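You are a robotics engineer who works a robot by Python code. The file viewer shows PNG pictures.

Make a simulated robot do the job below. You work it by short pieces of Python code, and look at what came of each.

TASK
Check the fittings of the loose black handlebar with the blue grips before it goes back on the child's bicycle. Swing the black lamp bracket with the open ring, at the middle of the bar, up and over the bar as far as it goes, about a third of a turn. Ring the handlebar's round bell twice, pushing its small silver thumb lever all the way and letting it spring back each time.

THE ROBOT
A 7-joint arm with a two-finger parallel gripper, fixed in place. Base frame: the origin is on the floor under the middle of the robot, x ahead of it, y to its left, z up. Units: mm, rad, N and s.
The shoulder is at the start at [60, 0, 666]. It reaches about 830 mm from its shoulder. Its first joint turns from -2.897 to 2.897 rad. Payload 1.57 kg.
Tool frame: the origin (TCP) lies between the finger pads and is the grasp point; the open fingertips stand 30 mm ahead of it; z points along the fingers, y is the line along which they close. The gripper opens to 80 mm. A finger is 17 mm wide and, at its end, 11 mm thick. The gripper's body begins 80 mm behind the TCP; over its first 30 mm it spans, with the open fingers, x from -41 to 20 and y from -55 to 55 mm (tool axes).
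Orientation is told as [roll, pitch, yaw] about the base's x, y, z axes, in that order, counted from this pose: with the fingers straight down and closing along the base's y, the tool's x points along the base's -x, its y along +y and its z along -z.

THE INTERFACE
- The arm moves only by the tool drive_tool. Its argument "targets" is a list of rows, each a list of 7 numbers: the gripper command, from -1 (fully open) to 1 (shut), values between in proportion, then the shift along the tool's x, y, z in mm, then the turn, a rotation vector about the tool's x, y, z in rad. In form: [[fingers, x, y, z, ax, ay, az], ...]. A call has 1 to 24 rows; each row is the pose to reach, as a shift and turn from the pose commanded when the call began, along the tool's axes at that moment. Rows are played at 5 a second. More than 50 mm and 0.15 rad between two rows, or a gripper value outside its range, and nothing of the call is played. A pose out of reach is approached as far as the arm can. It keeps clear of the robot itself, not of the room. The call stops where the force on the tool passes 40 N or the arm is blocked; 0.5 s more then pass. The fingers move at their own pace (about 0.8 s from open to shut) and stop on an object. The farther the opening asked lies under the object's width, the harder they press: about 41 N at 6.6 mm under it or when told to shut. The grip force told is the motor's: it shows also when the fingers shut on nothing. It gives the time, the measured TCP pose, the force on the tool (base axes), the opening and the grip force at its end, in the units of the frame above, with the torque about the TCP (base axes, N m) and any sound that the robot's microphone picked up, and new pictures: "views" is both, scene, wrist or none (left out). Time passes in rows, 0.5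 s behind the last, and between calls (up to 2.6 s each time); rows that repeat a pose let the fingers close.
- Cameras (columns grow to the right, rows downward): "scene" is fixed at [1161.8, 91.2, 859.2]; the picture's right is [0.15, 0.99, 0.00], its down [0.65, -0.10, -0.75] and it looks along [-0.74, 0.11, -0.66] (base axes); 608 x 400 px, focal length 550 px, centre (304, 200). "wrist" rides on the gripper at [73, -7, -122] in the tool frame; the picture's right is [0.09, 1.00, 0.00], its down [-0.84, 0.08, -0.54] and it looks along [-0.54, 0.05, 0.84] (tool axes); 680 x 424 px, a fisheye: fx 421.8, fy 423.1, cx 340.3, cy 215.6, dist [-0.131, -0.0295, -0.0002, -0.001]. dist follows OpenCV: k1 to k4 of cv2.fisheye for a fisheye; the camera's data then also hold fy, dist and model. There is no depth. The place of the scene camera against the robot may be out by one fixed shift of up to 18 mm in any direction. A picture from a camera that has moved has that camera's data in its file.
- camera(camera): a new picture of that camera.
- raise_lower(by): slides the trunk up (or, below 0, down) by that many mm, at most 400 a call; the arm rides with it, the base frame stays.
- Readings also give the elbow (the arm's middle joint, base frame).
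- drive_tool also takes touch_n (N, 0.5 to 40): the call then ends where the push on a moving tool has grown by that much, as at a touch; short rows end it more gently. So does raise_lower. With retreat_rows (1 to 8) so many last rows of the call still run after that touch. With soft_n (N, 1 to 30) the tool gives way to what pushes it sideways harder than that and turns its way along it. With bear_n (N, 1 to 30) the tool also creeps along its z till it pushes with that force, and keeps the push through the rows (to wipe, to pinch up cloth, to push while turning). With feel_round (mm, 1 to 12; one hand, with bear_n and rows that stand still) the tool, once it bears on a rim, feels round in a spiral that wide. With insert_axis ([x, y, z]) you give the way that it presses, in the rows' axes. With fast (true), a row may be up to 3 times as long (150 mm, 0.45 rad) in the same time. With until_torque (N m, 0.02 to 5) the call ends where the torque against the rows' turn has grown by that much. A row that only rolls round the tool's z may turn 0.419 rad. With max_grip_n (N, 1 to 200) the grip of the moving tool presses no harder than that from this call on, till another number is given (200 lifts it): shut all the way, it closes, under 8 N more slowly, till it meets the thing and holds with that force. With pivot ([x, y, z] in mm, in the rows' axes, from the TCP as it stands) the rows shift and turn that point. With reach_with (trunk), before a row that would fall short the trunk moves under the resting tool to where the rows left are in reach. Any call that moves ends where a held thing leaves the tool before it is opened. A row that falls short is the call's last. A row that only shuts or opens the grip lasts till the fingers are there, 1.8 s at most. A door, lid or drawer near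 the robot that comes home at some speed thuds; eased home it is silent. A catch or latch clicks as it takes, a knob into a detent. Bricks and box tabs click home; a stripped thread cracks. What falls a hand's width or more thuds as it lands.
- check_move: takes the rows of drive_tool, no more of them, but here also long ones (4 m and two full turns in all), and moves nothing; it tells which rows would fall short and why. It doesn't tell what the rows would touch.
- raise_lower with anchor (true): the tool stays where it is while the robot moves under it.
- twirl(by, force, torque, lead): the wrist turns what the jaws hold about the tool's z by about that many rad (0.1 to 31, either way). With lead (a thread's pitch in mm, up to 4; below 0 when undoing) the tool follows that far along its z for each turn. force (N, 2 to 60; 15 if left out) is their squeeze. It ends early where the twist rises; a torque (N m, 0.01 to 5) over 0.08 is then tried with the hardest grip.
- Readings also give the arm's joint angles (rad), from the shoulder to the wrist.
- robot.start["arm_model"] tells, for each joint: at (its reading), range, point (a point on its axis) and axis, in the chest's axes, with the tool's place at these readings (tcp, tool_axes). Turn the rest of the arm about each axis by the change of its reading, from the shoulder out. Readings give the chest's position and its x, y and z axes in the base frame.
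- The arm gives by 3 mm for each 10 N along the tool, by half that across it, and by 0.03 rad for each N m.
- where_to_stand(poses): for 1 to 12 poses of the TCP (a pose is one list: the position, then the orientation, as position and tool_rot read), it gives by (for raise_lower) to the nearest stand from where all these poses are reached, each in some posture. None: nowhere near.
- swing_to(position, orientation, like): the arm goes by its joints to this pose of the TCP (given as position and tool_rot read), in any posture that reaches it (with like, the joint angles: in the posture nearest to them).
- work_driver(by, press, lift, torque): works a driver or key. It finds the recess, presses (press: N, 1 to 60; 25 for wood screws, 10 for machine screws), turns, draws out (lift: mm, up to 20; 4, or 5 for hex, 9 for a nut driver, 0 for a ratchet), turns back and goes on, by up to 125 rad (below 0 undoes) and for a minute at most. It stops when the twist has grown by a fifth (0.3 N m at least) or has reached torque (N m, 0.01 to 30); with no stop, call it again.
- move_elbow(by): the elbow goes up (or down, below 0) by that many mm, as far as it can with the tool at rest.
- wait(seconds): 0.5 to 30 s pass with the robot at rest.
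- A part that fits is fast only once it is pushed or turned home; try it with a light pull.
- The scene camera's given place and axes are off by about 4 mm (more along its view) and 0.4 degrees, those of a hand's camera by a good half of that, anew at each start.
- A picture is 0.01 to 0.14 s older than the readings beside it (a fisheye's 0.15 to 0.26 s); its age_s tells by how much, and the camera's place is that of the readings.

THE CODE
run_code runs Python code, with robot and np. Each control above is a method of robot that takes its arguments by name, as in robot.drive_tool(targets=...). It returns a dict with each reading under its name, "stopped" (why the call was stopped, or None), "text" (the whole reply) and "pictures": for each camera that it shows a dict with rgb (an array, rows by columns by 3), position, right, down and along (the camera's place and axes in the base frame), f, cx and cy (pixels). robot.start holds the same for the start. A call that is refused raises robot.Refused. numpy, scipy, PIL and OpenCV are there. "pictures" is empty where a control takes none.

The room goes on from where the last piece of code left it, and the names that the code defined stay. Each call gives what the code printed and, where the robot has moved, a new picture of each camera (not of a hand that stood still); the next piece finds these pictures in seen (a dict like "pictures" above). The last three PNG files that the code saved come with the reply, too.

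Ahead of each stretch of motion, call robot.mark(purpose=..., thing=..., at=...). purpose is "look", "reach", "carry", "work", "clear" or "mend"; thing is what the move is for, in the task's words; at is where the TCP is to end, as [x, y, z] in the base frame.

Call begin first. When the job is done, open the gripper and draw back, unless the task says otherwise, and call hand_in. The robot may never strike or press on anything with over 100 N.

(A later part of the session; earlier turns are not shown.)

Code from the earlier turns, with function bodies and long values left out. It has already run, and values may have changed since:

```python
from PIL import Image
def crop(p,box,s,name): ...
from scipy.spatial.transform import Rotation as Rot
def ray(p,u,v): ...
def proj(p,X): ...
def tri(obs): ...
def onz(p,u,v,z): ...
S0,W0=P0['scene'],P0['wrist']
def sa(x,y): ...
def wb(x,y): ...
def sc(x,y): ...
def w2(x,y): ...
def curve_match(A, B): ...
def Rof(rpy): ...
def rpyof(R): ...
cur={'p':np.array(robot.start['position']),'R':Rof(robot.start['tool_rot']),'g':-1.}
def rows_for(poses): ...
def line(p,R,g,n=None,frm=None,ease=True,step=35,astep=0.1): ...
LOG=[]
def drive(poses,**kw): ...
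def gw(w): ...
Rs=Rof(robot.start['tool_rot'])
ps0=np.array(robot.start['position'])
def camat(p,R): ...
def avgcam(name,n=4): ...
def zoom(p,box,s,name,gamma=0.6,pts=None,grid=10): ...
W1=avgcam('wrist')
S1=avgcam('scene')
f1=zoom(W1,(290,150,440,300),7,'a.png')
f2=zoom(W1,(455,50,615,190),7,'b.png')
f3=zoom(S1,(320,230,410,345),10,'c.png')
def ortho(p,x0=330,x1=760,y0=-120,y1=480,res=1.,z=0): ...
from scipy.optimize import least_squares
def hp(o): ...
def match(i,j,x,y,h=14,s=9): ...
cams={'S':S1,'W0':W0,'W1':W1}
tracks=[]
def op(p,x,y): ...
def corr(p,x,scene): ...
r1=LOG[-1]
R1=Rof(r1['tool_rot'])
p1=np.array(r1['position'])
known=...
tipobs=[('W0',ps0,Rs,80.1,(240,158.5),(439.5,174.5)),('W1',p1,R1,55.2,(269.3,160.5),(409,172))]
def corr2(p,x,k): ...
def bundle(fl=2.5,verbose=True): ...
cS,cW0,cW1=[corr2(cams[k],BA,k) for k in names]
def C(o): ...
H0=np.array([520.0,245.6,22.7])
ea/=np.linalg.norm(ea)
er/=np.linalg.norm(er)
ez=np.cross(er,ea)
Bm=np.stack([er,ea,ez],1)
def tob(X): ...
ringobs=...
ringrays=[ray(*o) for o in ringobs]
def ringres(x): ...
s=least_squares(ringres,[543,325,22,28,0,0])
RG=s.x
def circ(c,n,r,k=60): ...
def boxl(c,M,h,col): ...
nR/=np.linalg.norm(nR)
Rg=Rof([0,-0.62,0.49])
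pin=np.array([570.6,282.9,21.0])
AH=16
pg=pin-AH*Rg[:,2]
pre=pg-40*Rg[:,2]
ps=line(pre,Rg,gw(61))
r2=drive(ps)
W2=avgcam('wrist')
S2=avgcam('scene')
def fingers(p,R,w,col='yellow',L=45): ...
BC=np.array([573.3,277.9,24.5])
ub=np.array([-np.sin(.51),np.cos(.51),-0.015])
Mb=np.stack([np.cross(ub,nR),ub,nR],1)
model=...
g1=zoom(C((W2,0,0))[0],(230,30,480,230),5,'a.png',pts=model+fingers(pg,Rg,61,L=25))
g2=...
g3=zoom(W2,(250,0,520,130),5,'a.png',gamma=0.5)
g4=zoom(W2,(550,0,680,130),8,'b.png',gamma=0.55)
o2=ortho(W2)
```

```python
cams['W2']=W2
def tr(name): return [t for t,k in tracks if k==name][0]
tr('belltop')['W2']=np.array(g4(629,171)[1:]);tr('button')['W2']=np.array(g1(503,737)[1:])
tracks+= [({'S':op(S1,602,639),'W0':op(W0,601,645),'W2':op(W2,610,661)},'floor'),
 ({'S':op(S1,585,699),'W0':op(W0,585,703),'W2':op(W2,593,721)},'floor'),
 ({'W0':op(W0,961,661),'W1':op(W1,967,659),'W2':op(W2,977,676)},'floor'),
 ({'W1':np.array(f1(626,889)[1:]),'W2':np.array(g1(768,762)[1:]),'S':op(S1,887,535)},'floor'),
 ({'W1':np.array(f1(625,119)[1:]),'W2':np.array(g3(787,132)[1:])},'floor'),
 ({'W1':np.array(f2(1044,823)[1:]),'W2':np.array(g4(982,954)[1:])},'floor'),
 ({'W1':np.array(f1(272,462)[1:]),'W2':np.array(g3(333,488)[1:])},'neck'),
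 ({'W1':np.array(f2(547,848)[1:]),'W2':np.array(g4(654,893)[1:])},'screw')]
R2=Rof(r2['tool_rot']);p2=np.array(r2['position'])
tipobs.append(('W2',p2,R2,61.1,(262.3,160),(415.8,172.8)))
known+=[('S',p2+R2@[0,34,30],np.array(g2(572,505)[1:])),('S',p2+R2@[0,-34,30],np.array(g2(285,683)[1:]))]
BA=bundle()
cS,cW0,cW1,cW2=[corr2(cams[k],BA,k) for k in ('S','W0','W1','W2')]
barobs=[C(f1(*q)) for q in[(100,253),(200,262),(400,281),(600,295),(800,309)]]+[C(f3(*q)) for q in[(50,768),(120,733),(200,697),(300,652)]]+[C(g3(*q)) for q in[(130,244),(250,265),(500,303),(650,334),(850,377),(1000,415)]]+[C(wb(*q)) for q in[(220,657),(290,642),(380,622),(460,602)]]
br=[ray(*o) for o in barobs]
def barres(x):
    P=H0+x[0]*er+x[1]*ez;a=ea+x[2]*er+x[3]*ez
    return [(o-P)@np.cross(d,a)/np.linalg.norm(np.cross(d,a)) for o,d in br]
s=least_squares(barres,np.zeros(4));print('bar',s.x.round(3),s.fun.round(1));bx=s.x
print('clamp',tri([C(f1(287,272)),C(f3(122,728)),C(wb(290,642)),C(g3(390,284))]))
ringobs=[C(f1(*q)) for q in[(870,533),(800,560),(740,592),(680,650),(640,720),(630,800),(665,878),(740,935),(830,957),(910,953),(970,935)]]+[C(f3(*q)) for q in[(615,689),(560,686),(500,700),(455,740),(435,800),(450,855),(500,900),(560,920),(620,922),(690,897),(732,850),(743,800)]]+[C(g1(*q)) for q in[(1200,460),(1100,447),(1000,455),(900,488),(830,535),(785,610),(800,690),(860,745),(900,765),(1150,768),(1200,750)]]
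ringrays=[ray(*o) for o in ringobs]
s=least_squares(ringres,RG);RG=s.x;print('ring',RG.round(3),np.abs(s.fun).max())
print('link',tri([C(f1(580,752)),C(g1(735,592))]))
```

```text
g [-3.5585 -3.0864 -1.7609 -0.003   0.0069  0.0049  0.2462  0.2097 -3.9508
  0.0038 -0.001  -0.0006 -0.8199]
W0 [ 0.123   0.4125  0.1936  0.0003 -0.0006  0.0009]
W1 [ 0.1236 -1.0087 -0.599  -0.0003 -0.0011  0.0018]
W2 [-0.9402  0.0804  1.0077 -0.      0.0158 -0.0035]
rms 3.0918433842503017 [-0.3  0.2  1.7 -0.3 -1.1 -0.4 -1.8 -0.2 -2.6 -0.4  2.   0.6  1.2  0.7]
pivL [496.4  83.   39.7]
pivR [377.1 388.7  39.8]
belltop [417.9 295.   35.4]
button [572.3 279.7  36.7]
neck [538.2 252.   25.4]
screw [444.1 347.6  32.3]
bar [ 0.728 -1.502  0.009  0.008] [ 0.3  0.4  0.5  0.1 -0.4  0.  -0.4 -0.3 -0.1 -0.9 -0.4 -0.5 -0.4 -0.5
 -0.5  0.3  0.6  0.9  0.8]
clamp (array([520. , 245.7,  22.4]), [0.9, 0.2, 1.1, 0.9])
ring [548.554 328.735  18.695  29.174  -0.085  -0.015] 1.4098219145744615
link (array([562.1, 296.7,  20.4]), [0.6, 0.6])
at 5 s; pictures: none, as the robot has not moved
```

```python
def report():
    for i,(t,k) in enumerate(tracks):
        X,e=tri([(corr2(cams[n],BA,n),*v) for n,v in t.items()])
        print(i,k,X,{n:(proj(corr2(cams[n],BA,n),X)[0]-v).round(1).tolist() for n,v in t.items()})
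report()
print(W2['position'],W2['along'],camat(p2,R2)['position'],camat(p2,R2)['along'],seen['wrist']['position'],seen['wrist']['along'])
print(op(W2,610,661),op(W2,593,721),op(W2,977,676))
```

```text
0 floor [433.9 188.1  -1.5] {'W0': [0.1, -0.0], 'S': [-0.1, 0.0]}
1 floor [601.5  20.1  -0.6] {'W0': [0.0, 0.1], 'S': [-0.0, -0.0], 'W1': [0.1, -0.2]}
2 floor [625.2 -13.2  -1.1] {'W0': [0.1, 0.2], 'S': [-0.0, 0.0], 'W1': [0.1, -0.2]}
3 floor [632.5  77.7  -1.9] {'W0': [-0.0, 0.0], 'S': [-0.4, -0.1], 'W1': [0.7, 0.3]}
4 floor [656.9 -45.5  -0.5] {'W0': [-0.0, 0.1], 'W1': [0.0, -0.3]}
5 floor [620.7 148.5  -2.3] {'W0': [-0.2, 0.1], 'S': [-0.1, -0.1], 'W1': [0.3, -0.1]}
6 floor [670.2  97.9  -1.1] {'W0': [0.0, 0.0], 'W1': [0.0, 0.0]}
7 floor [711.1  67.6  -1.8] {'W0': [-0.0, -0.0], 'W1': [0.0, 0.1]}
8 floor [563.9  62.5  -0.9] {'W0': [0.1, -0.3], 'S': [0.1, 0.1], 'W1': [-0.5, -0.0]}
9 floor [667.7 396.5   0.9] {'W0': [0.0, -0.1], 'W1': [0.0, 0.1]}
10 floor [693.5 447.5  -0.1] {'W0': [-0.0, -0.1], 'W1': [0.0, 0.1]}
11 floor [463.3 227.6  -1.7] {'W0': [0.0, 0.0], 'W1': [0.1, -0.2]}
12 floor [654.  181.4  -0.1] {'W0': [0.1, -0.0], 'S': [-0.0, 0.0]}
13 floor [379.2 146.1  -0.5] {'W0': [-0.1, -0.0], 'S': [-0.0, 0.0]}
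14 floor [633.8 352.6  -0.4] {'W0': [0.0, -0.1], 'W1': [0.0, 0.1]}
15 floor [422.7 256.9  -0.6] {'W0': [-0.3, 0.0], 'S': [0.0, -0.1], 'W1': [0.2, -0.1]}
16 floor [584.   95.8  -0.2] {'W0': [0.1, 0.1], 'S': [-0.1, -0.0], 'W1': [0.2, 0.0]}
17 floor [458.1 -79.8  -0.3] {'W0': [-0.7, -0.1], 'S': [0.3, 0.0]}
18 floor [488.  423.9  -0.7] {'W0': [0.1, 0.0], 'W1': [-0.1, -0.2]}
19 floor [599.6 324.   -1.9] {'S': [-0.4, 0.2], 'W1': [0.7, 0.4]}
20 floor [619.5 265.8   0.1] {'S': [-0.0, 0.0], 'W1': [0.0, 0.0]}
21 pivL [496.3  83.   39.9] {'S': [-0.1, 0.0], 'W0': [0.2, -0.2], 'W1': [-0.2, -0.0]}
22 pivR [377.2 388.5  39.7] {'S': [0.0, -0.1], 'W0': [-0.0, 0.0], 'W1': [-0.3, -0.1]}
23 belltop [417.8 294.4  36.3] {'S': [-0.1, 0.2], 'W0': [0.1, 0.0], 'W1': [-0.4, 0.3], 'W2': [1.3, 0.4]}
24 button [572.1 279.5  36.9] {'S': [0.2, -0.0], 'W1': [-0.5, -0.4], 'W2': [-0.1, 0.3]}
25 floor [651.1 181.8  -0.1] {'S': [-0.1, 0.1], 'W0': [0.2, -0.1], 'W2': [-0.3, -0.1]}
26 floor [680.6 173.4  -0.5] {'S': [0.1, 0.0], 'W0': [-0.1, -0.1], 'W2': [-0.1, 0.1]}
27 floor [659.4 363.2  -0.8] {'W0': [0.0, -0.1], 'W1': [0.1, 0.1], 'W2': [-0.2, -0.1]}
28 floor [599.2 325.9   4.4] {'W1': [1.0, 7.9], 'W2': [-5.9, -13.7], 'S': [0.9, -2.1]}
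29 floor [507.5 273.5  -4.4] {'W1': [-0.1, 0.1], 'W2': [-0.0, 0.0]}
30 floor [415.1 437.1  -2.7] {'W1': [-0.1, 0.6], 'W2': [0.2, -0.6]}
31 neck [538.3 252.1  25.3] {'W1': [-0.0, 0.0], 'W2': [0.1, -0.0]}
32 screw [444.2 347.4  32.5] {'W1': [0.1, -0.3], 'W2': [-0.3, 0.5]}
[429.8 198.9 122.4] [ 0.7948  0.4825 -0.3681] [428.3608199  199.53054528 124.37433732] [ 0.79602107  0.47885455 -0.3700461 ] [429.8 198.9 122.4] [ 0.7948  0.4825 -0.3681]
[130.75671128 131.02836621] [116.27788934 148.51806864] [369.12008402 208.49401459]
at 5 s; pictures: none, as the robot has not moved
```

```python
del tracks[28]
hand={'W0':(ps0,Rs),'W1':(p1,R1),'W2':(p2,R2)}
knownT=[('W1',(0,31.6,29),f3(128,250)[1:]),('W0',(0,44,29),sa(273,64)[1:]),('W0',(0,-44,29),sa(62,85)[1:]),('W2',(0,34,29),g2(572,505)[1:]),('W2',(0,-34,29),g2(285,683)[1:])]
def toTrue(X,d,k):
    p,R=hand[k];c=p-225*R[:,2];return c+Rot.from_rotvec(d[k][3:]).apply(np.array(X)-c)+d[k][:3]
def toRead(X,d,k):
    p,R=hand[k];c=p-225*R[:,2];return c+Rot.from_rotvec(-d[k][3:]).apply(np.array(X)-c-d[k][:3])
def corr2(p,x,k):
    q=corr(p,x['g'],k[0]=='S')
    if k in x:
        q['position']=toTrue(q['position'],x,k)
        Rr=Rot.from_rotvec(x[k][3:]).as_matrix()
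        for a in('right','down','along'):q[a]=Rr@q[a]
    return q
def bundle(fl=1.0):
    X0=[tri([(cams[k],*v) for k,v in t.items()])[0] for t,_ in tracks]
    wk=[k for k in cams if k[0]=='W'];n0=13+6*len(wk)
    def un(x):
        d={'g':x[:13]}
        for i,k in enumerate(wk):d[k]=x[13+6*i:19+6*i]
        return d
    def res(x):
        d=un(x);Cc={k:corr2(p,d,k) for k,p in cams.items()}
        r=[x[0:3]/10,x[3:6]/0.007,x[6:9]/np.array([1.5,1.5,2.5]),x[9:12]/0.004,[x[12]/fl]]
        for k in wk:r+=[d[k][:3]/1.2,d[k][3:]/0.006]
        for i,(t,kind) in enumerate(tracks):
            X=x[n0+3*i:n0+3+3*i]
            for k,v in t.items(): r.append((proj(Cc[k],X)[0]-v)/0.5)
            if kind=='floor': r.append([(X[2]-x[12])/0.7])
        for k,X,v in knownT: r.append((proj(Cc['S'],toTrue(hand[k][0]+hand[k][1]@X,d,k))[0]-v)/1.0)
        for k,p,R,w,a,b in tipobs:
            c=corr(cams[k],x,False)
            r.append((proj(c,[p+R@[0,-w/2-1,29],p+R@[0,w/2+1,29]])-np.array([a,b])).ravel()/3)
        return np.concatenate(r)
    s=least_squares(res,np.concatenate([np.zeros(n0),*X0]),loss='soft_l1',f_scale=1.5,x_scale='jac')
    d=un(s.x)
    for k in d:print(k,d[k].round(4))
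    for k in wk:
        tip=hand[k][0]+20*hand[k][1][:,2];print(k,'tip err',(toTrue(tip,d,k)-tip).round(1))
    print('rms',np.sqrt((s.fun**2).mean()),s.fun[-(2*len(knownT)+4*len(tipobs)):].round(1))
    d['pts']={}
    for i,(t,k) in enumerate(tracks):
        if k!='floor':d['pts'][k]=s.x[n0+3*i:n0+3+3*i];print(k,d['pts'][k].round(1))
    return d
BA=bundle()
cS,cW0,cW1,cW2=[corr2(cams[k],BA,k) for k in ('S','W0','W1','W2')]
barraw=[f1(*q) for q in[(100,253),(200,262),(400,281),(600,295),(800,309)]]+[f3(*q) for q in[(50,768),(120,733),(200,697),(300,652)]]+[g3(*q) for q in[(130,244),(250,265),(500,303),(650,334),(850,377),(1000,415)]]+[wb(*q) for q in[(220,657),(290,642),(380,622),(460,602)]]
br=[ray(*C(o)) for o in barraw]
s=least_squares(barres,np.zeros(4));print('bar',s.x.round(3),s.fun.round(1));bx=s.x
clamp=tri([C(f1(287,272)),C(f3(122,728)),C(wb(290,642)),C(g3(390,284))]);print('clamp',clamp)
ringraw=[f1(*q) for q in[(870,533),(800,560),(740,592),(680,650),(640,720),(630,800),(665,878),(740,935),(830,957),(910,953),(970,935)]]+[f3(*q) for q in[(615,689),(560,686),(500,700),(455,740),(435,800),(450,855),(500,900),(560,920),(620,922),(690,897),(732,850),(743,800)]]+[g1(*q) for q in[(1200,460),(1100,447),(1000,455),(900,488),(830,535),(785,610),(800,690),(860,745),(900,765),(1150,768),(1200,750)]]
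ringrays=[ray(*C(o)) for o in ringraw]
s=least_squares(ringres,RG);RG=s.x;print('ring',RG.round(3),np.abs(s.fun).max())
link=tri([C(f1(580,752)),C(g1(735,592))]);print('link',link)
for n,X in [('clamp',clamp[0]),('ring',RG[:3]),('link',link[0]),('button',BA['pts']['button'])]:print(n,'as read',toRead(X,BA,'W2').round(1))
```

```text
g [-5.6087 -1.0662 -4.2748 -0.0019  0.0046  0.0036 -0.0221  0.5767 -5.0377
  0.0039  0.0006 -0.0007  0.3012]
W0 [ 0.3751  0.3454 -0.5135 -0.0004 -0.      0.0031]
W1 [-0.5802 -0.7411 -1.008  -0.0014 -0.0013  0.0035]
W2 [ 0.2635  0.369   1.2153  0.0004  0.0148 -0.0032]
W0 tip err [ 0.4  0.2 -0.5]
W1 tip err [-0.3 -1.  -1. ]
W2 tip err [-2.5  0.1 -0.6]
rms 0.5250437231429044 [-1.5 -0.2  0.1 -0.5  2.1 -0.3 -1.  -0.6 -0.6 -0.3  1.2 -0.  -0.8 -0.1
 -1.2  0.  -1.8 -0.1  1.3  0.6  0.7  0.7]
pivL [495.7  83.   40.7]
pivR [375.8 387.6  40.9]
belltop [416.6 294.   37. ]
button [570.7 279.6  37.9]
neck [536.6 251.8  26.7]
screw [442.6 346.3  34. ]
bar [-0.552 -0.422  0.006  0.009] [ 0.3  0.3  0.4  0.  -0.4  0.  -0.4 -0.3 -0.1 -0.9 -0.4 -0.5 -0.4 -0.5
 -0.5  0.3  0.6  0.9  0.8]
clamp (array([518.8, 245.5,  23.4]), [0.9, 0.4, 1.1, 0.9])
ring [547.125 328.038  19.794  29.06   -0.084  -0.015] 1.466460336261111
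link (array([561. , 296.4,  21.1]), [0.8, 0.8])
clamp as read [521.8 245.3  23.6]
ring as read [549.9 328.   20.4]
link as read [563.8 296.4  21.9]
button as read [573.4 279.6  38.8]
at 5 s; pictures: none, as the robot has not moved
```

```python
pin=np.array([572.6,284.0,21.5]);pg=pin-AH*Rg[:,2]
ps=line(pg,Rg,gw(61),n=6)
print(robot.check_move(targets=rows_for(ps))['text'])
r3=drive(ps,touch_n=4)
W3=avgcam('wrist');S3=avgcam('scene')
zoom(W3,(220,40,480,240),5,'a.png');zoom(S3,(310,250,410,345),10,'b.png')
```

```text
every row is in reach
time: 8.0
position: [562.4, 280.5, 34.9]
tool_rot: [0.0, -0.621, 0.489]
force: [-0.6, 0.4, 0.7]
moment: [0.02, -0.01, 0.0]
gripper_width: 61.1
gripper_force: 0.0
joint angles: [-0.452, 0.714, -0.382, 0.243, 0.173, -0.326, 0.187]
elbow: [250.8, 108.2, 415.3]
joints allow a turn about the tool's z of: [0.0, 0.0]
trunk travel left (down, up): [-1.0, 989.0]
chest position: [0.3, 1.0, 626.2]
chest axes: [[1.0, 0.0, 0.0], [0.0, 1.0, 0.0], [0.0, 0.0, 1.0]]
cmd [564.4 279.6  34.5] [ 0.   -0.62  0.49]
at 8 s; pictures: scene, wrist, a.png, b.png
```

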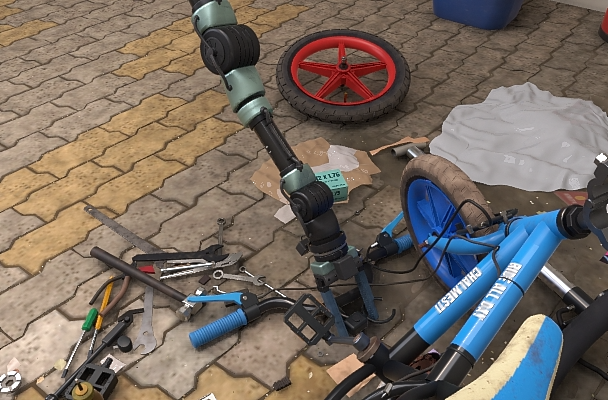

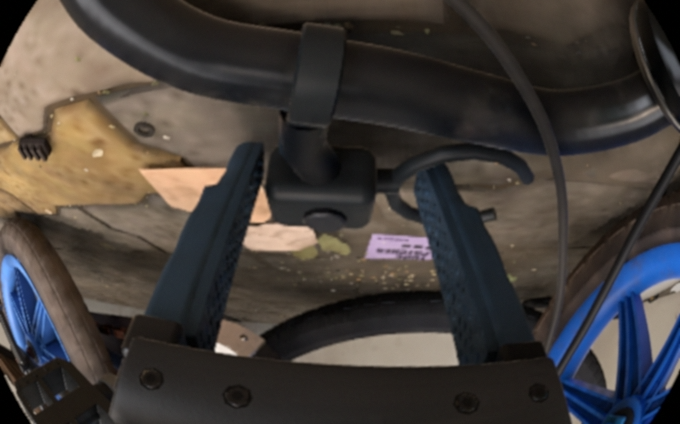

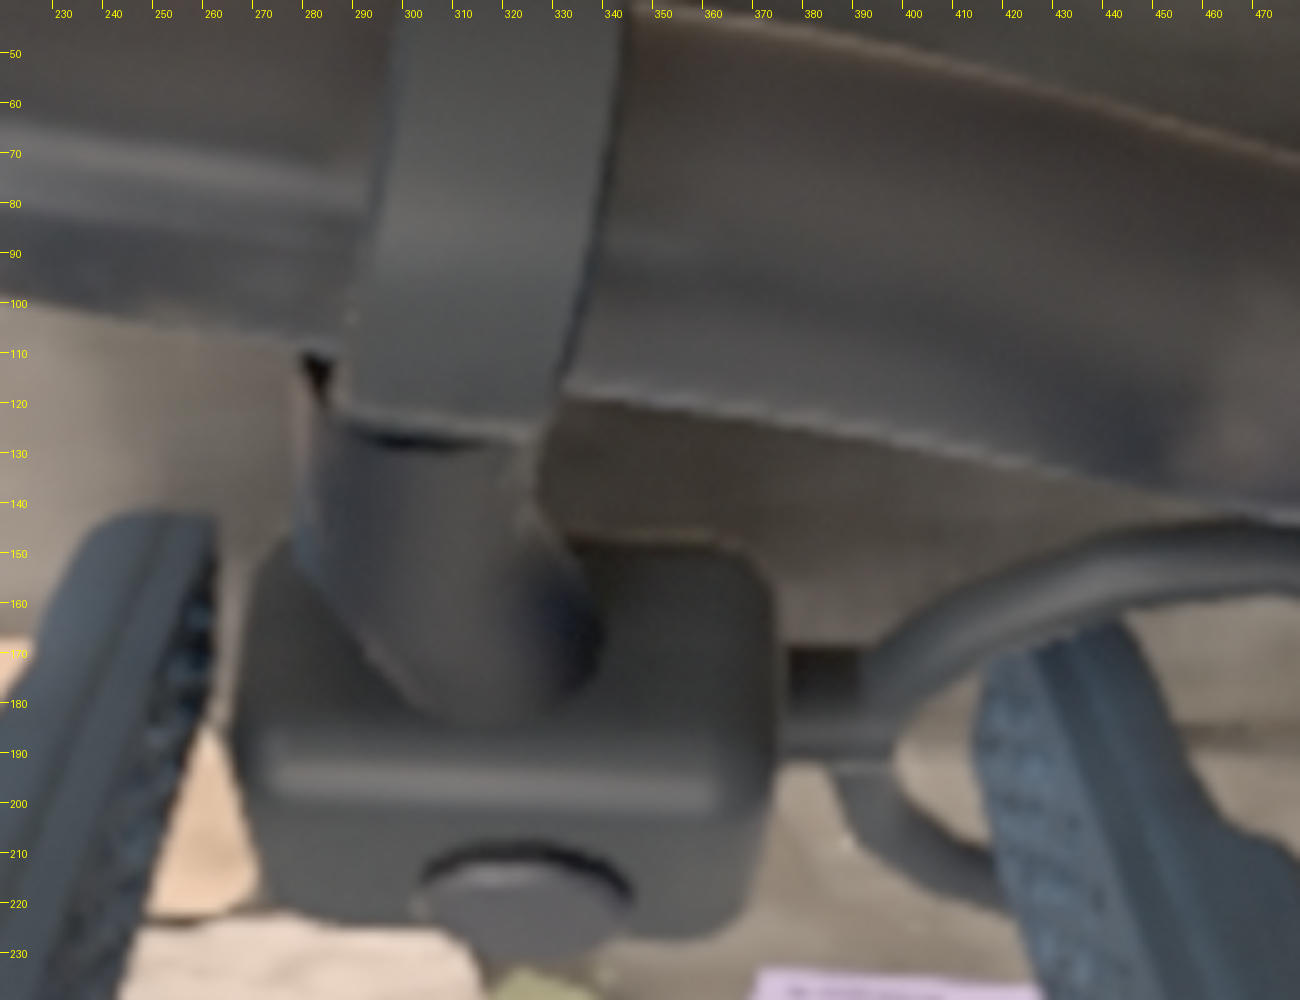

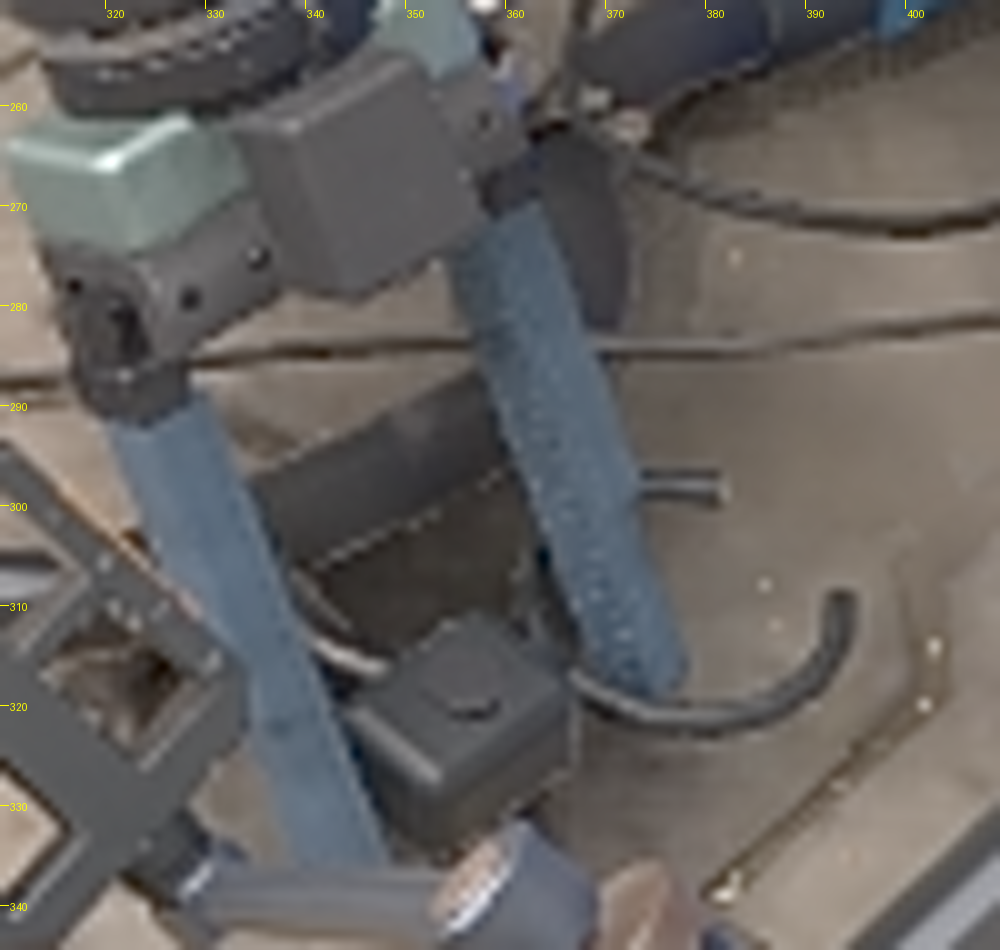

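```python
pg2=cur['p']-1.0*Rg[:,1]
r4=drive([(1,pg2,Rg)]*5,max_grip_n=12)
W4=avgcam('wrist');S4=avgcam('scene')
zoom(W4,(220,40,480,240),5,'a.png');zoom(S4,(310,250,410,345),10,'b.png')
```

```text
time: 9.0
position: [562.0, 277.6, 36.2]
tool_rot: [0.004, -0.627, 0.491]
force: [0.2, 2.9, 0.1]
mean force: [-0.25, 1.98, 0.33]
moment: [0.07, 0.02, -0.04]
gripper_width: 53.5
gripper_force: 10.9
joint angles: [-0.478, 0.773, -0.429, 0.115, 0.278, -0.255, 0.147]
elbow: [259.1, 118.9, 434.2]
joints allow a turn about the tool's z of: [0.0, 0.0]
trunk travel left (down, up): [-1.0, 989.0]
chest position: [0.3, 1.0, 626.5]
chest axes: [[1.0, 0.0, 0.0], [0.0, 1.0, 0.0001], [0.0, -0.0001, 1.0]]
cmd [564.9 278.7  34.5] [ 0.   -0.62  0.49]
at 9 s; pictures: scene, wrist, a.png, b.png
```

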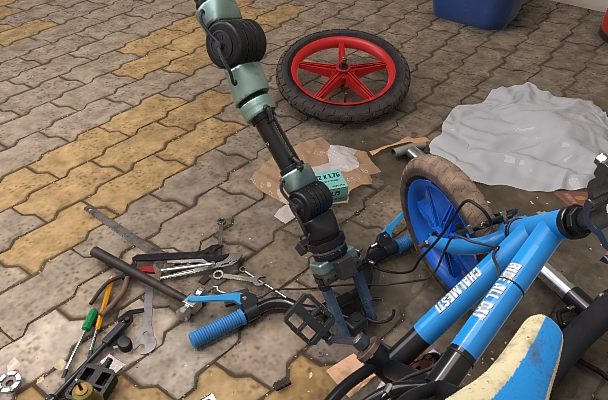

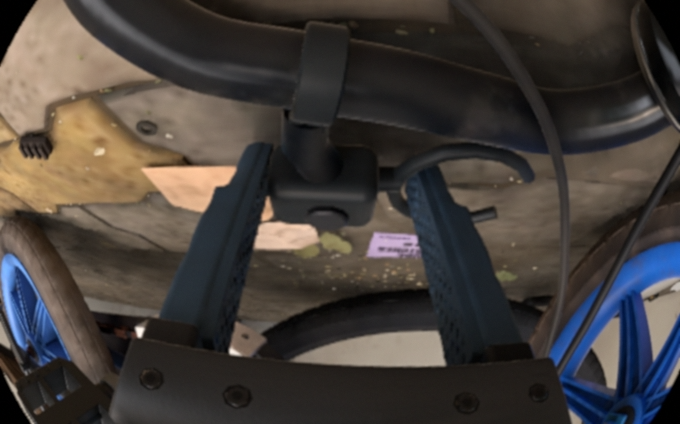

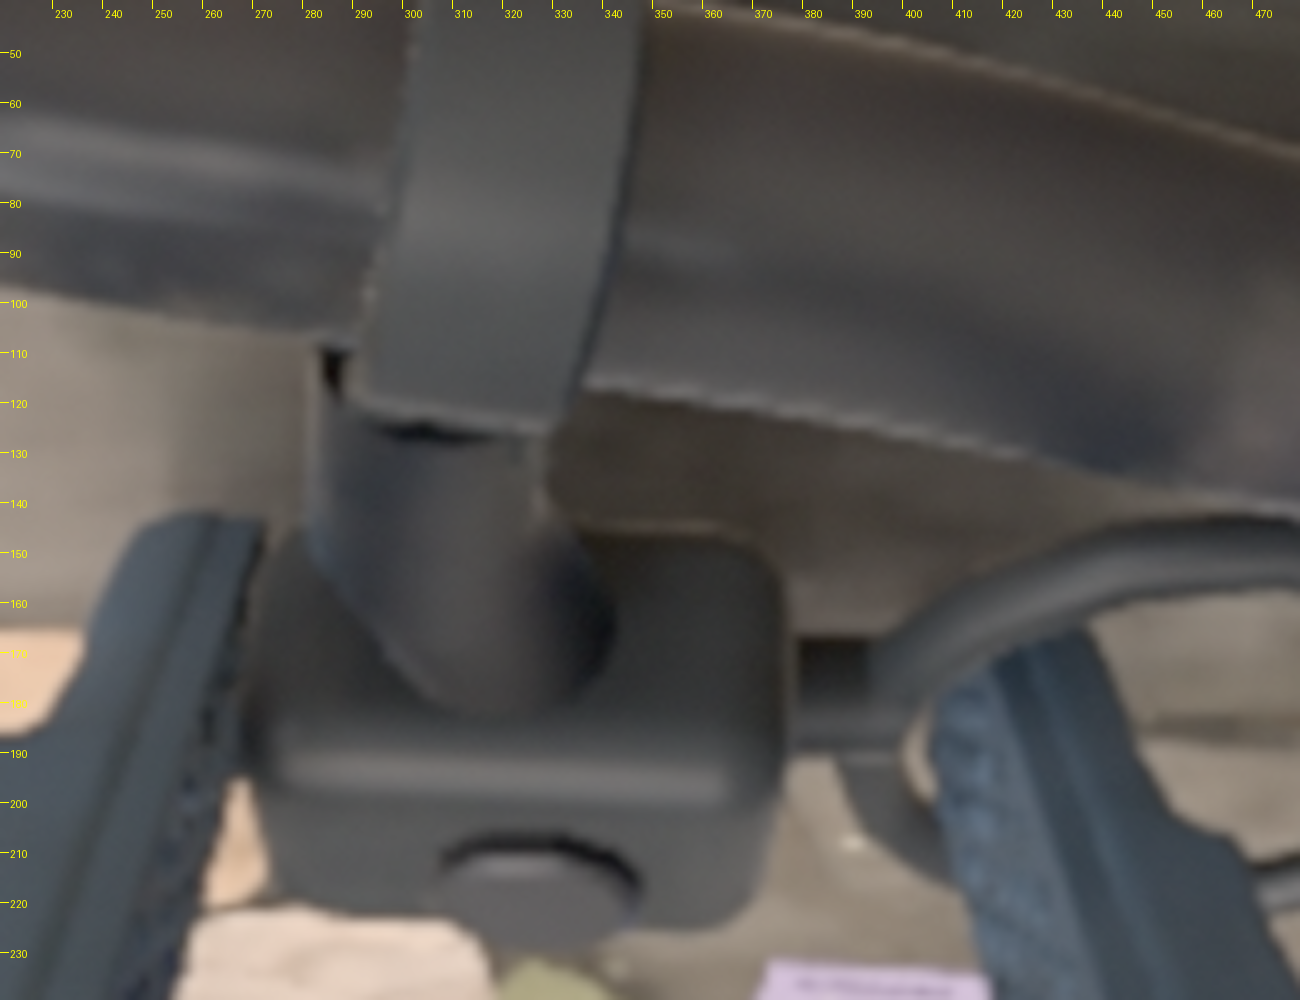

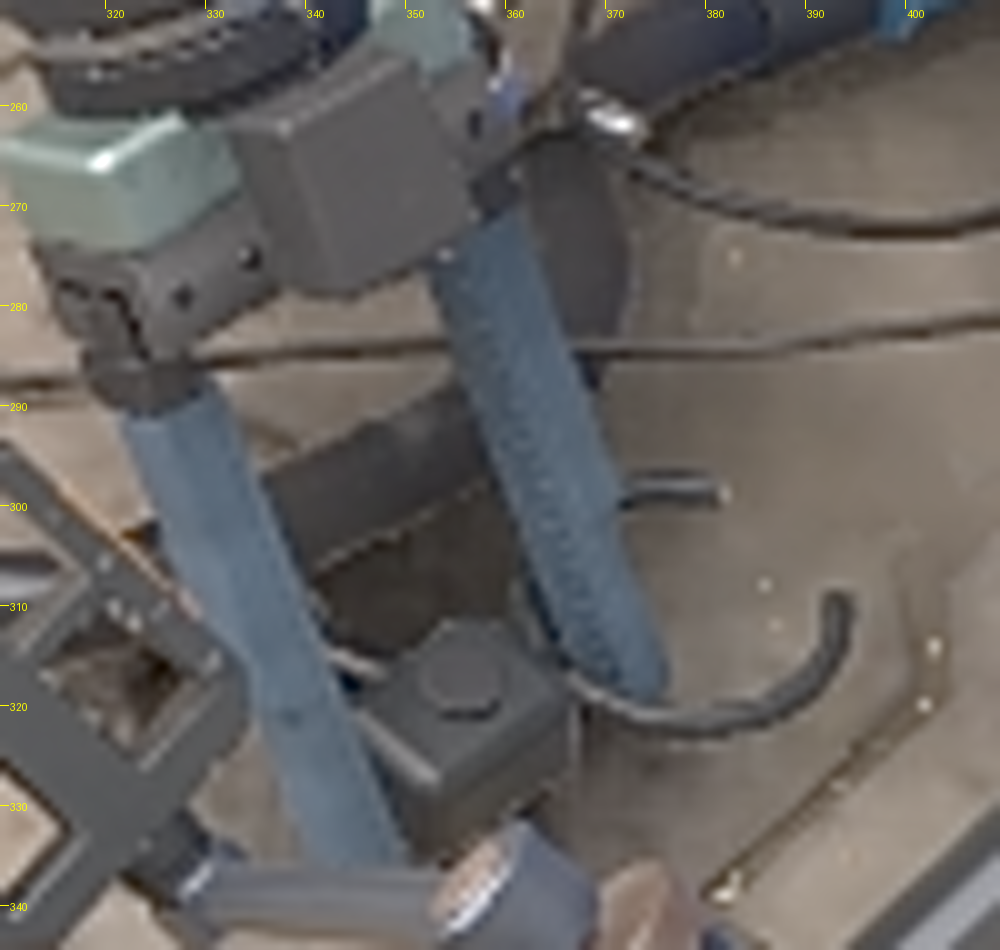

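```python
Hh=np.array([521.3,245.3,23.2]);ah=np.array([-0.35,0.937,0.0]);ah/=np.linalg.norm(ah)
Rm=Rof(r4['tool_rot']);pin0=np.array(r4['position'])+AH*Rm[:,2]+0.4*ah
def arc(th,lean,pin0=pin0,Hh=Hh):
    Q=Rot.from_rotvec(-ah*np.radians(th)).as_matrix()
    R=Q@Rg@Rot.from_rotvec([0,np.radians(th-lean),0]).as_matrix()
    return (1,Hh+Q@(pin0-Hh)-AH*R[:,2],R)
leanf=lambda th:32*th/120
allp=[arc(t,leanf(t)) for t in range(6,127,6)]
for t in(0,30,60,90,120):
    g,p,R=arc(t,leanf(t));print(t,p.round(1),rpyof(R).round(2),camat(p,R)['position'].round())
print(robot.check_move(targets=rows_for(allp))['text'])
robot.mark(purpose='work',thing='black lamp bracket',at=arc(120,32)[1].round(1).tolist())
r5=drive([arc(t,leanf(t)) for t in(2,6,11,16,21,26,31,36,41,46,50)],touch_n=10)
W5=avgcam('wrist');S5=avgcam('scene')
zoom(W5,(220,40,480,240),5,'a.png');zoom(S5,(170,210,430,360),5,'b.png')
```

```text
0 [561.9 278.1  36.3] [ 0.   -0.62  0.49] [450. 210.  94.]
30 [552.6 275.4  64.2] [-0.09 -0.75  0.53] [432. 209. 104.]
60 [530.7 268.1  84. ] [-0.18 -0.89  0.57] [404. 205. 105.]
90 [501.8 258.1  90. ] [-0.26 -1.02  0.58] [370. 201.  91.]
120 [473.2 248.   80.1] [-0.3  -1.17  0.56] [340. 198.  60.]
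would fall short: row 1, 2, 3, 4, 5, 6, 7, 8, 9, 10, 11, 12, 13, 14, 15, 16, 17, 18, 19, 20, 21 (row 1: joint 4 at its end (1 is at the shoulder); short by 5.0 mm and 0.017 rad; another posture of the arm reaches the last pose; with reach_with the robot looks for a place from which the rows are in reach)
time: 9.6
position: [562.7, 279.3, 37.5]
tool_rot: [0.003, -0.626, 0.488]
force: [0.3, 1.9, 0.2]
moment: [0.11, 0.05, 0.0]
gripper_width: 53.5
gripper_force: 10.9
joint angles: [-0.494, 0.799, -0.41, 0.059, 0.311, -0.229, 0.106]
elbow: [260.9, 120.7, 435.4]
out of reach, approached as far as the arm can: row 2 (row 2: joint 4 at its end (1 is at the shoulder); short by 5.0 mm and 0.017 rad)
joints allow a turn about the tool's z of: [2.793, -3.142]
trunk travel left (down, up): [-1.0, 989.0]
chest position: [-1.1, 0.6, 627.3]
chest axes: [[1.0, 0.0, 0.0], [0.0, 1.0, 0.0001], [0.0, -0.0001, 1.0]]
cmd [539.1 270.9  78.7] [-0.153 -0.843  0.557]
at 10 s; pictures: scene, wrist, a.png, b.png
```

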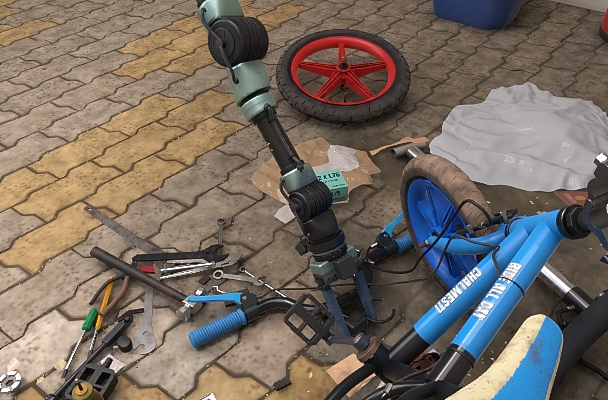

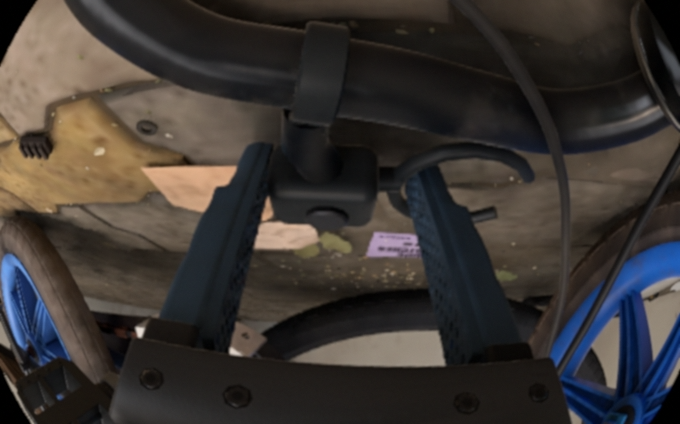

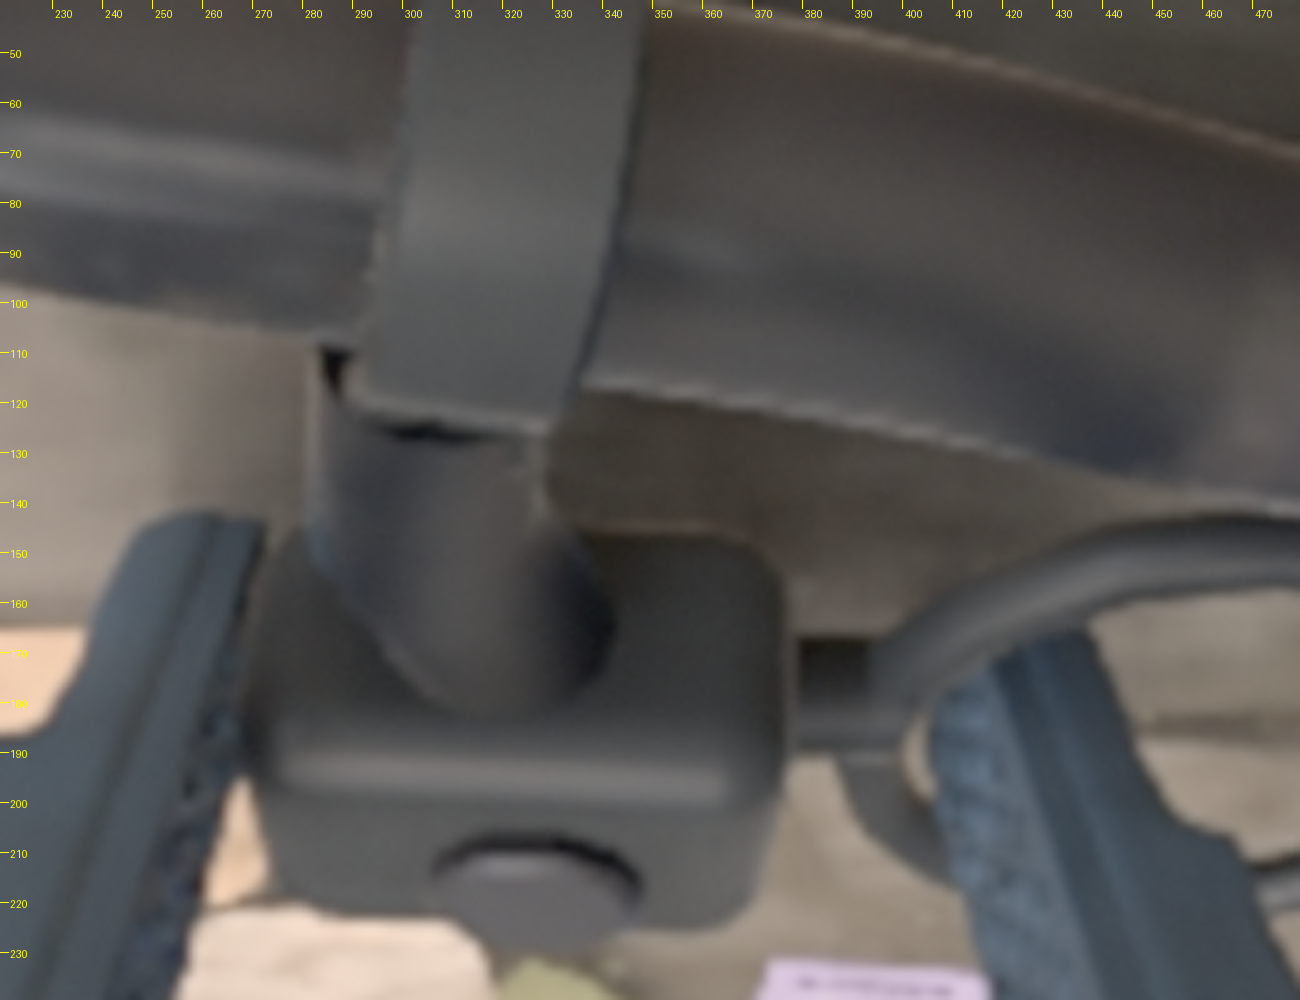

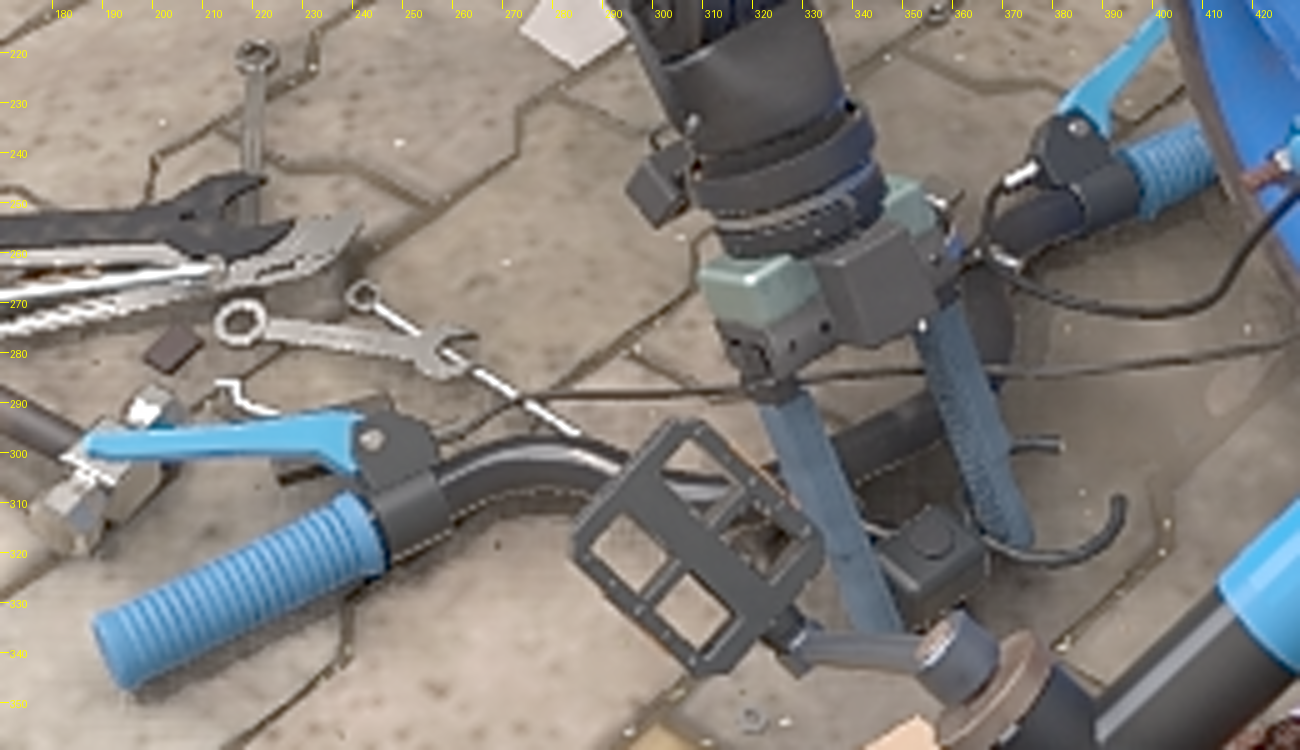

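```python
def drive(poses,**kw):
    r=robot.drive_tool(targets=rows_for(poses),**kw)
    if r['stopped'] or 'out of reach' in r['text']:
        cur['p']=np.array(r['position']);cur['R']=Rof(r['tool_rot'])
    else:
        cur['p']=np.array(poses[-1][1],float);cur['R']=poses[-1][2]
    cur['g']=poses[-1][0]
    LOG.append(r);print(r['text']);print('cmd',cur['p'].round(1),rpyof(cur['R']).round(3))
    return r
cur['p']=np.array(r5['position']);cur['R']=Rof(r5['tool_rot'])
AM=robot.start['arm_model']
def fk(q,chest=(0.3,0.6,626.3),full=False):
    T=np.eye(4);pts=[]
    for i in range(7):
        a=np.array(AM['axis'][i]);a/=np.linalg.norm(a);P=np.array(AM['point'][i]);Q=Rot.from_rotvec(a*(q[i]-AM['at'][i])).as_matrix()
        pts.append(T[:3,:3]@P+T[:3,3]+chest)
        M=np.eye(4);M[:3,:3]=Q;M[:3,3]=P-Q@P;T=T@M
    p=T[:3,:3]@np.array(AM['tcp'])+T[:3,3]+chest;R=T[:3,:3]@np.array(AM['tool_axes']).T
    return (p,R,pts) if full else (p,R)
for r in (r1,r2,r3,r4,r5):
    p,R,pts=fk(r['joint angles'],full=True);print(r['joint angles'][3],p.round(1),r['position'],rpyof(R).round(3),np.linalg.norm(pts[5]-pts[1]).round(1))
out=(pts[5]-pts[1])/np.linalg.norm(pts[5]-pts[1])
def chk(ps): return robot.check_move(targets=rows_for(ps))['text']
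rest=[arc(t,leanf(t)) for t in range(8,60,8)]
for d in (0,1.5,3,4.5):
    for n in (1,3):
        print(d,n,chk([(1,cur['p']+d*out,cur['R'])]*n+rest)[:150])
for t in (10,15,25,40):print(t,chk([arc(t,leanf(t))])[:150])
```

```text
1.232 [464.7 225.4 117.8] [464.9, 224.4, 117.8] [-0.001 -0.099  0.362] 524.6
0.925 [540.9 268.8  66.3] [540.5, 267.2, 66.7] [-0.002 -0.622  0.494] 563.9
0.243 [562.6 280.4  35.5] [562.4, 280.5, 34.9] [ 0.001 -0.621  0.489] 602.9
0.115 [562.7 279.5  35.4] [562.0, 277.6, 36.2] [ 0.003 -0.626  0.489] 602.5
0.059 [562.2 279.2  36.3] [562.7, 279.3, 37.5] [ 0.004 -0.625  0.488] 601.5
0 1 would fall short: row 2, 3, 4, 5, 6, 7, 8 (row 2: joint 4 at its end (1 is at the shoulder); short by 7.0 mm and 0.035 rad; another posture of the arm
0 3 would fall short: row 4, 5, 6, 7, 8, 9, 10 (row 4: joint 4 at its end (1 is at the shoulder); short by 7.0 mm and 0.035 rad; another posture of the ar
1.5 1 every row is in reach
1.5 3 every row is in reach
3 1 every row is in reach
3 3 every row is in reach
4.5 1 every row is in reach
4.5 3 would fall short: row 3 (row 3: the arm is stretched; short by 3.0 mm and 0.0 rad; another posture of the arm reaches the last pose; with reach_with t
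10 would fall short: row 1 (row 1: joint 4 at its end (1 is at the shoulder); short by 9.0 mm and 0.035 rad; another posture of the arm reaches the last 
15 would fall short: row 1 (row 1: joint 4 at its end (1 is at the shoulder); short by 14.0 mm and 0.07 rad; another posture of the arm reaches the last 
25 would fall short: row 1 (row 1: joint 4 at its end (1 is at the shoulder); short by 24.0 mm and 0.122 rad; another posture of the arm reaches the last
40 would fall short: row 1 (row 1: joint 4 at its end (1 is at the shoulder); short by 39.0 mm and 0.192 rad; another posture of the arm reaches the last
at 10 s; pictures: scene, wrist
```

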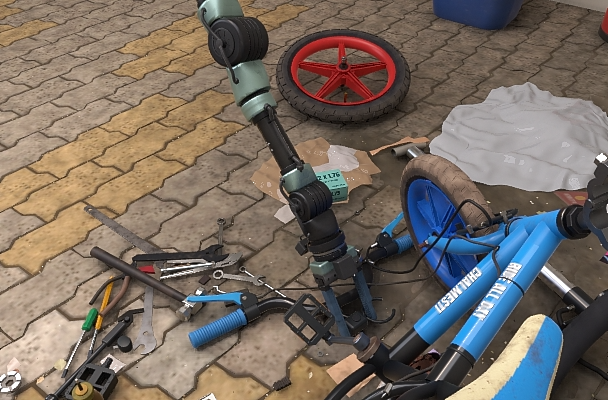

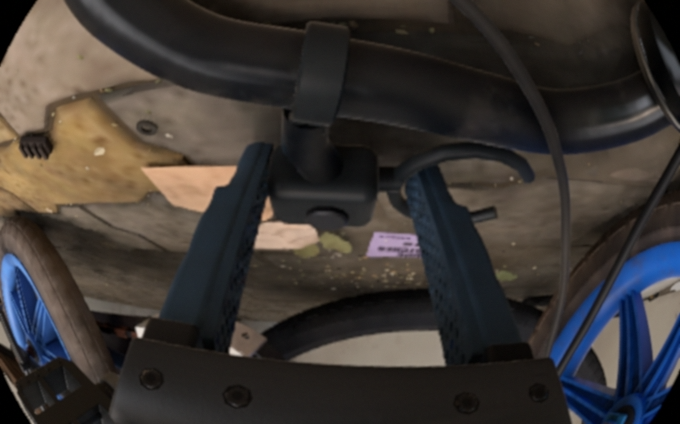

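```python
cur['p'],cur['R']=fk(r5['joint angles']);cur['R']=Rot.from_matrix(cur['R']).as_matrix()
pf,Rf=fk(r4['joint angles']);pin0=pf+AH*Rf[:,2]+0.3*ah;print(pin0)
A=lambda t:arc(t,leanf(t),pin0)
rest=[A(t) for t in(5,10,15,20,25,30,35,40,45,50)]
res={d:chk([(1,cur['p']+d*out,cur['R'])]+rest) for d in(1,1.5,2,2.5,3)}
for d in res:print(d,res[d][:100])
if res[2]=='every row is in reach':
    r6=drive([(1,cur['p']+2*out,cur['R'])]+rest)
    print(fk(r6['joint angles'])[0])
    W6=avgcam('wrist');S6=avgcam('scene')
    zoom(W6,(220,40,480,280),4,'a.png');zoom(S6,(170,210,430,360),5,'b.png')
```

```text
[570.81929496 284.19594592  22.42514507]
1 would fall short: row 2, 3, 4, 5, 6, 7, 8, 9, 10, 11 (row 2: joint 4 at its end (1 is at the shoulde
1.5 every row is in reach
2 every row is in reach
2.5 every row is in reach
3 every row is in reach
time: 12.2
position: [539.8, 273.2, 77.7]
tool_rot: [-0.148, -0.849, 0.556]
force: [2.1, 0.0, -0.9]
moment: [0.25, 0.07, -0.08]
gripper_width: 54.1
gripper_force: 14.2
joint angles: [-0.202, 0.293, -0.564, 1.004, -0.396, -0.492, 0.599]
elbow: [167.4, 37.3, 347.1]
joints allow a turn about the tool's z of: [5.585, -5.236]
trunk travel left (down, up): [-1.0, 989.0]
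chest position: [-1.1, 0.7, 627.0]
chest axes: [[1.0, 0.0, -0.0001], [0.0, 1.0, 0.0], [0.0001, 0.0, 1.0]]
cmd [540.  272.7  79.2] [-0.153 -0.843  0.557]
[540.61865556 272.00514467  78.80809958]
at 12 s; pictures: scene, wrist, a.png, b.png
```

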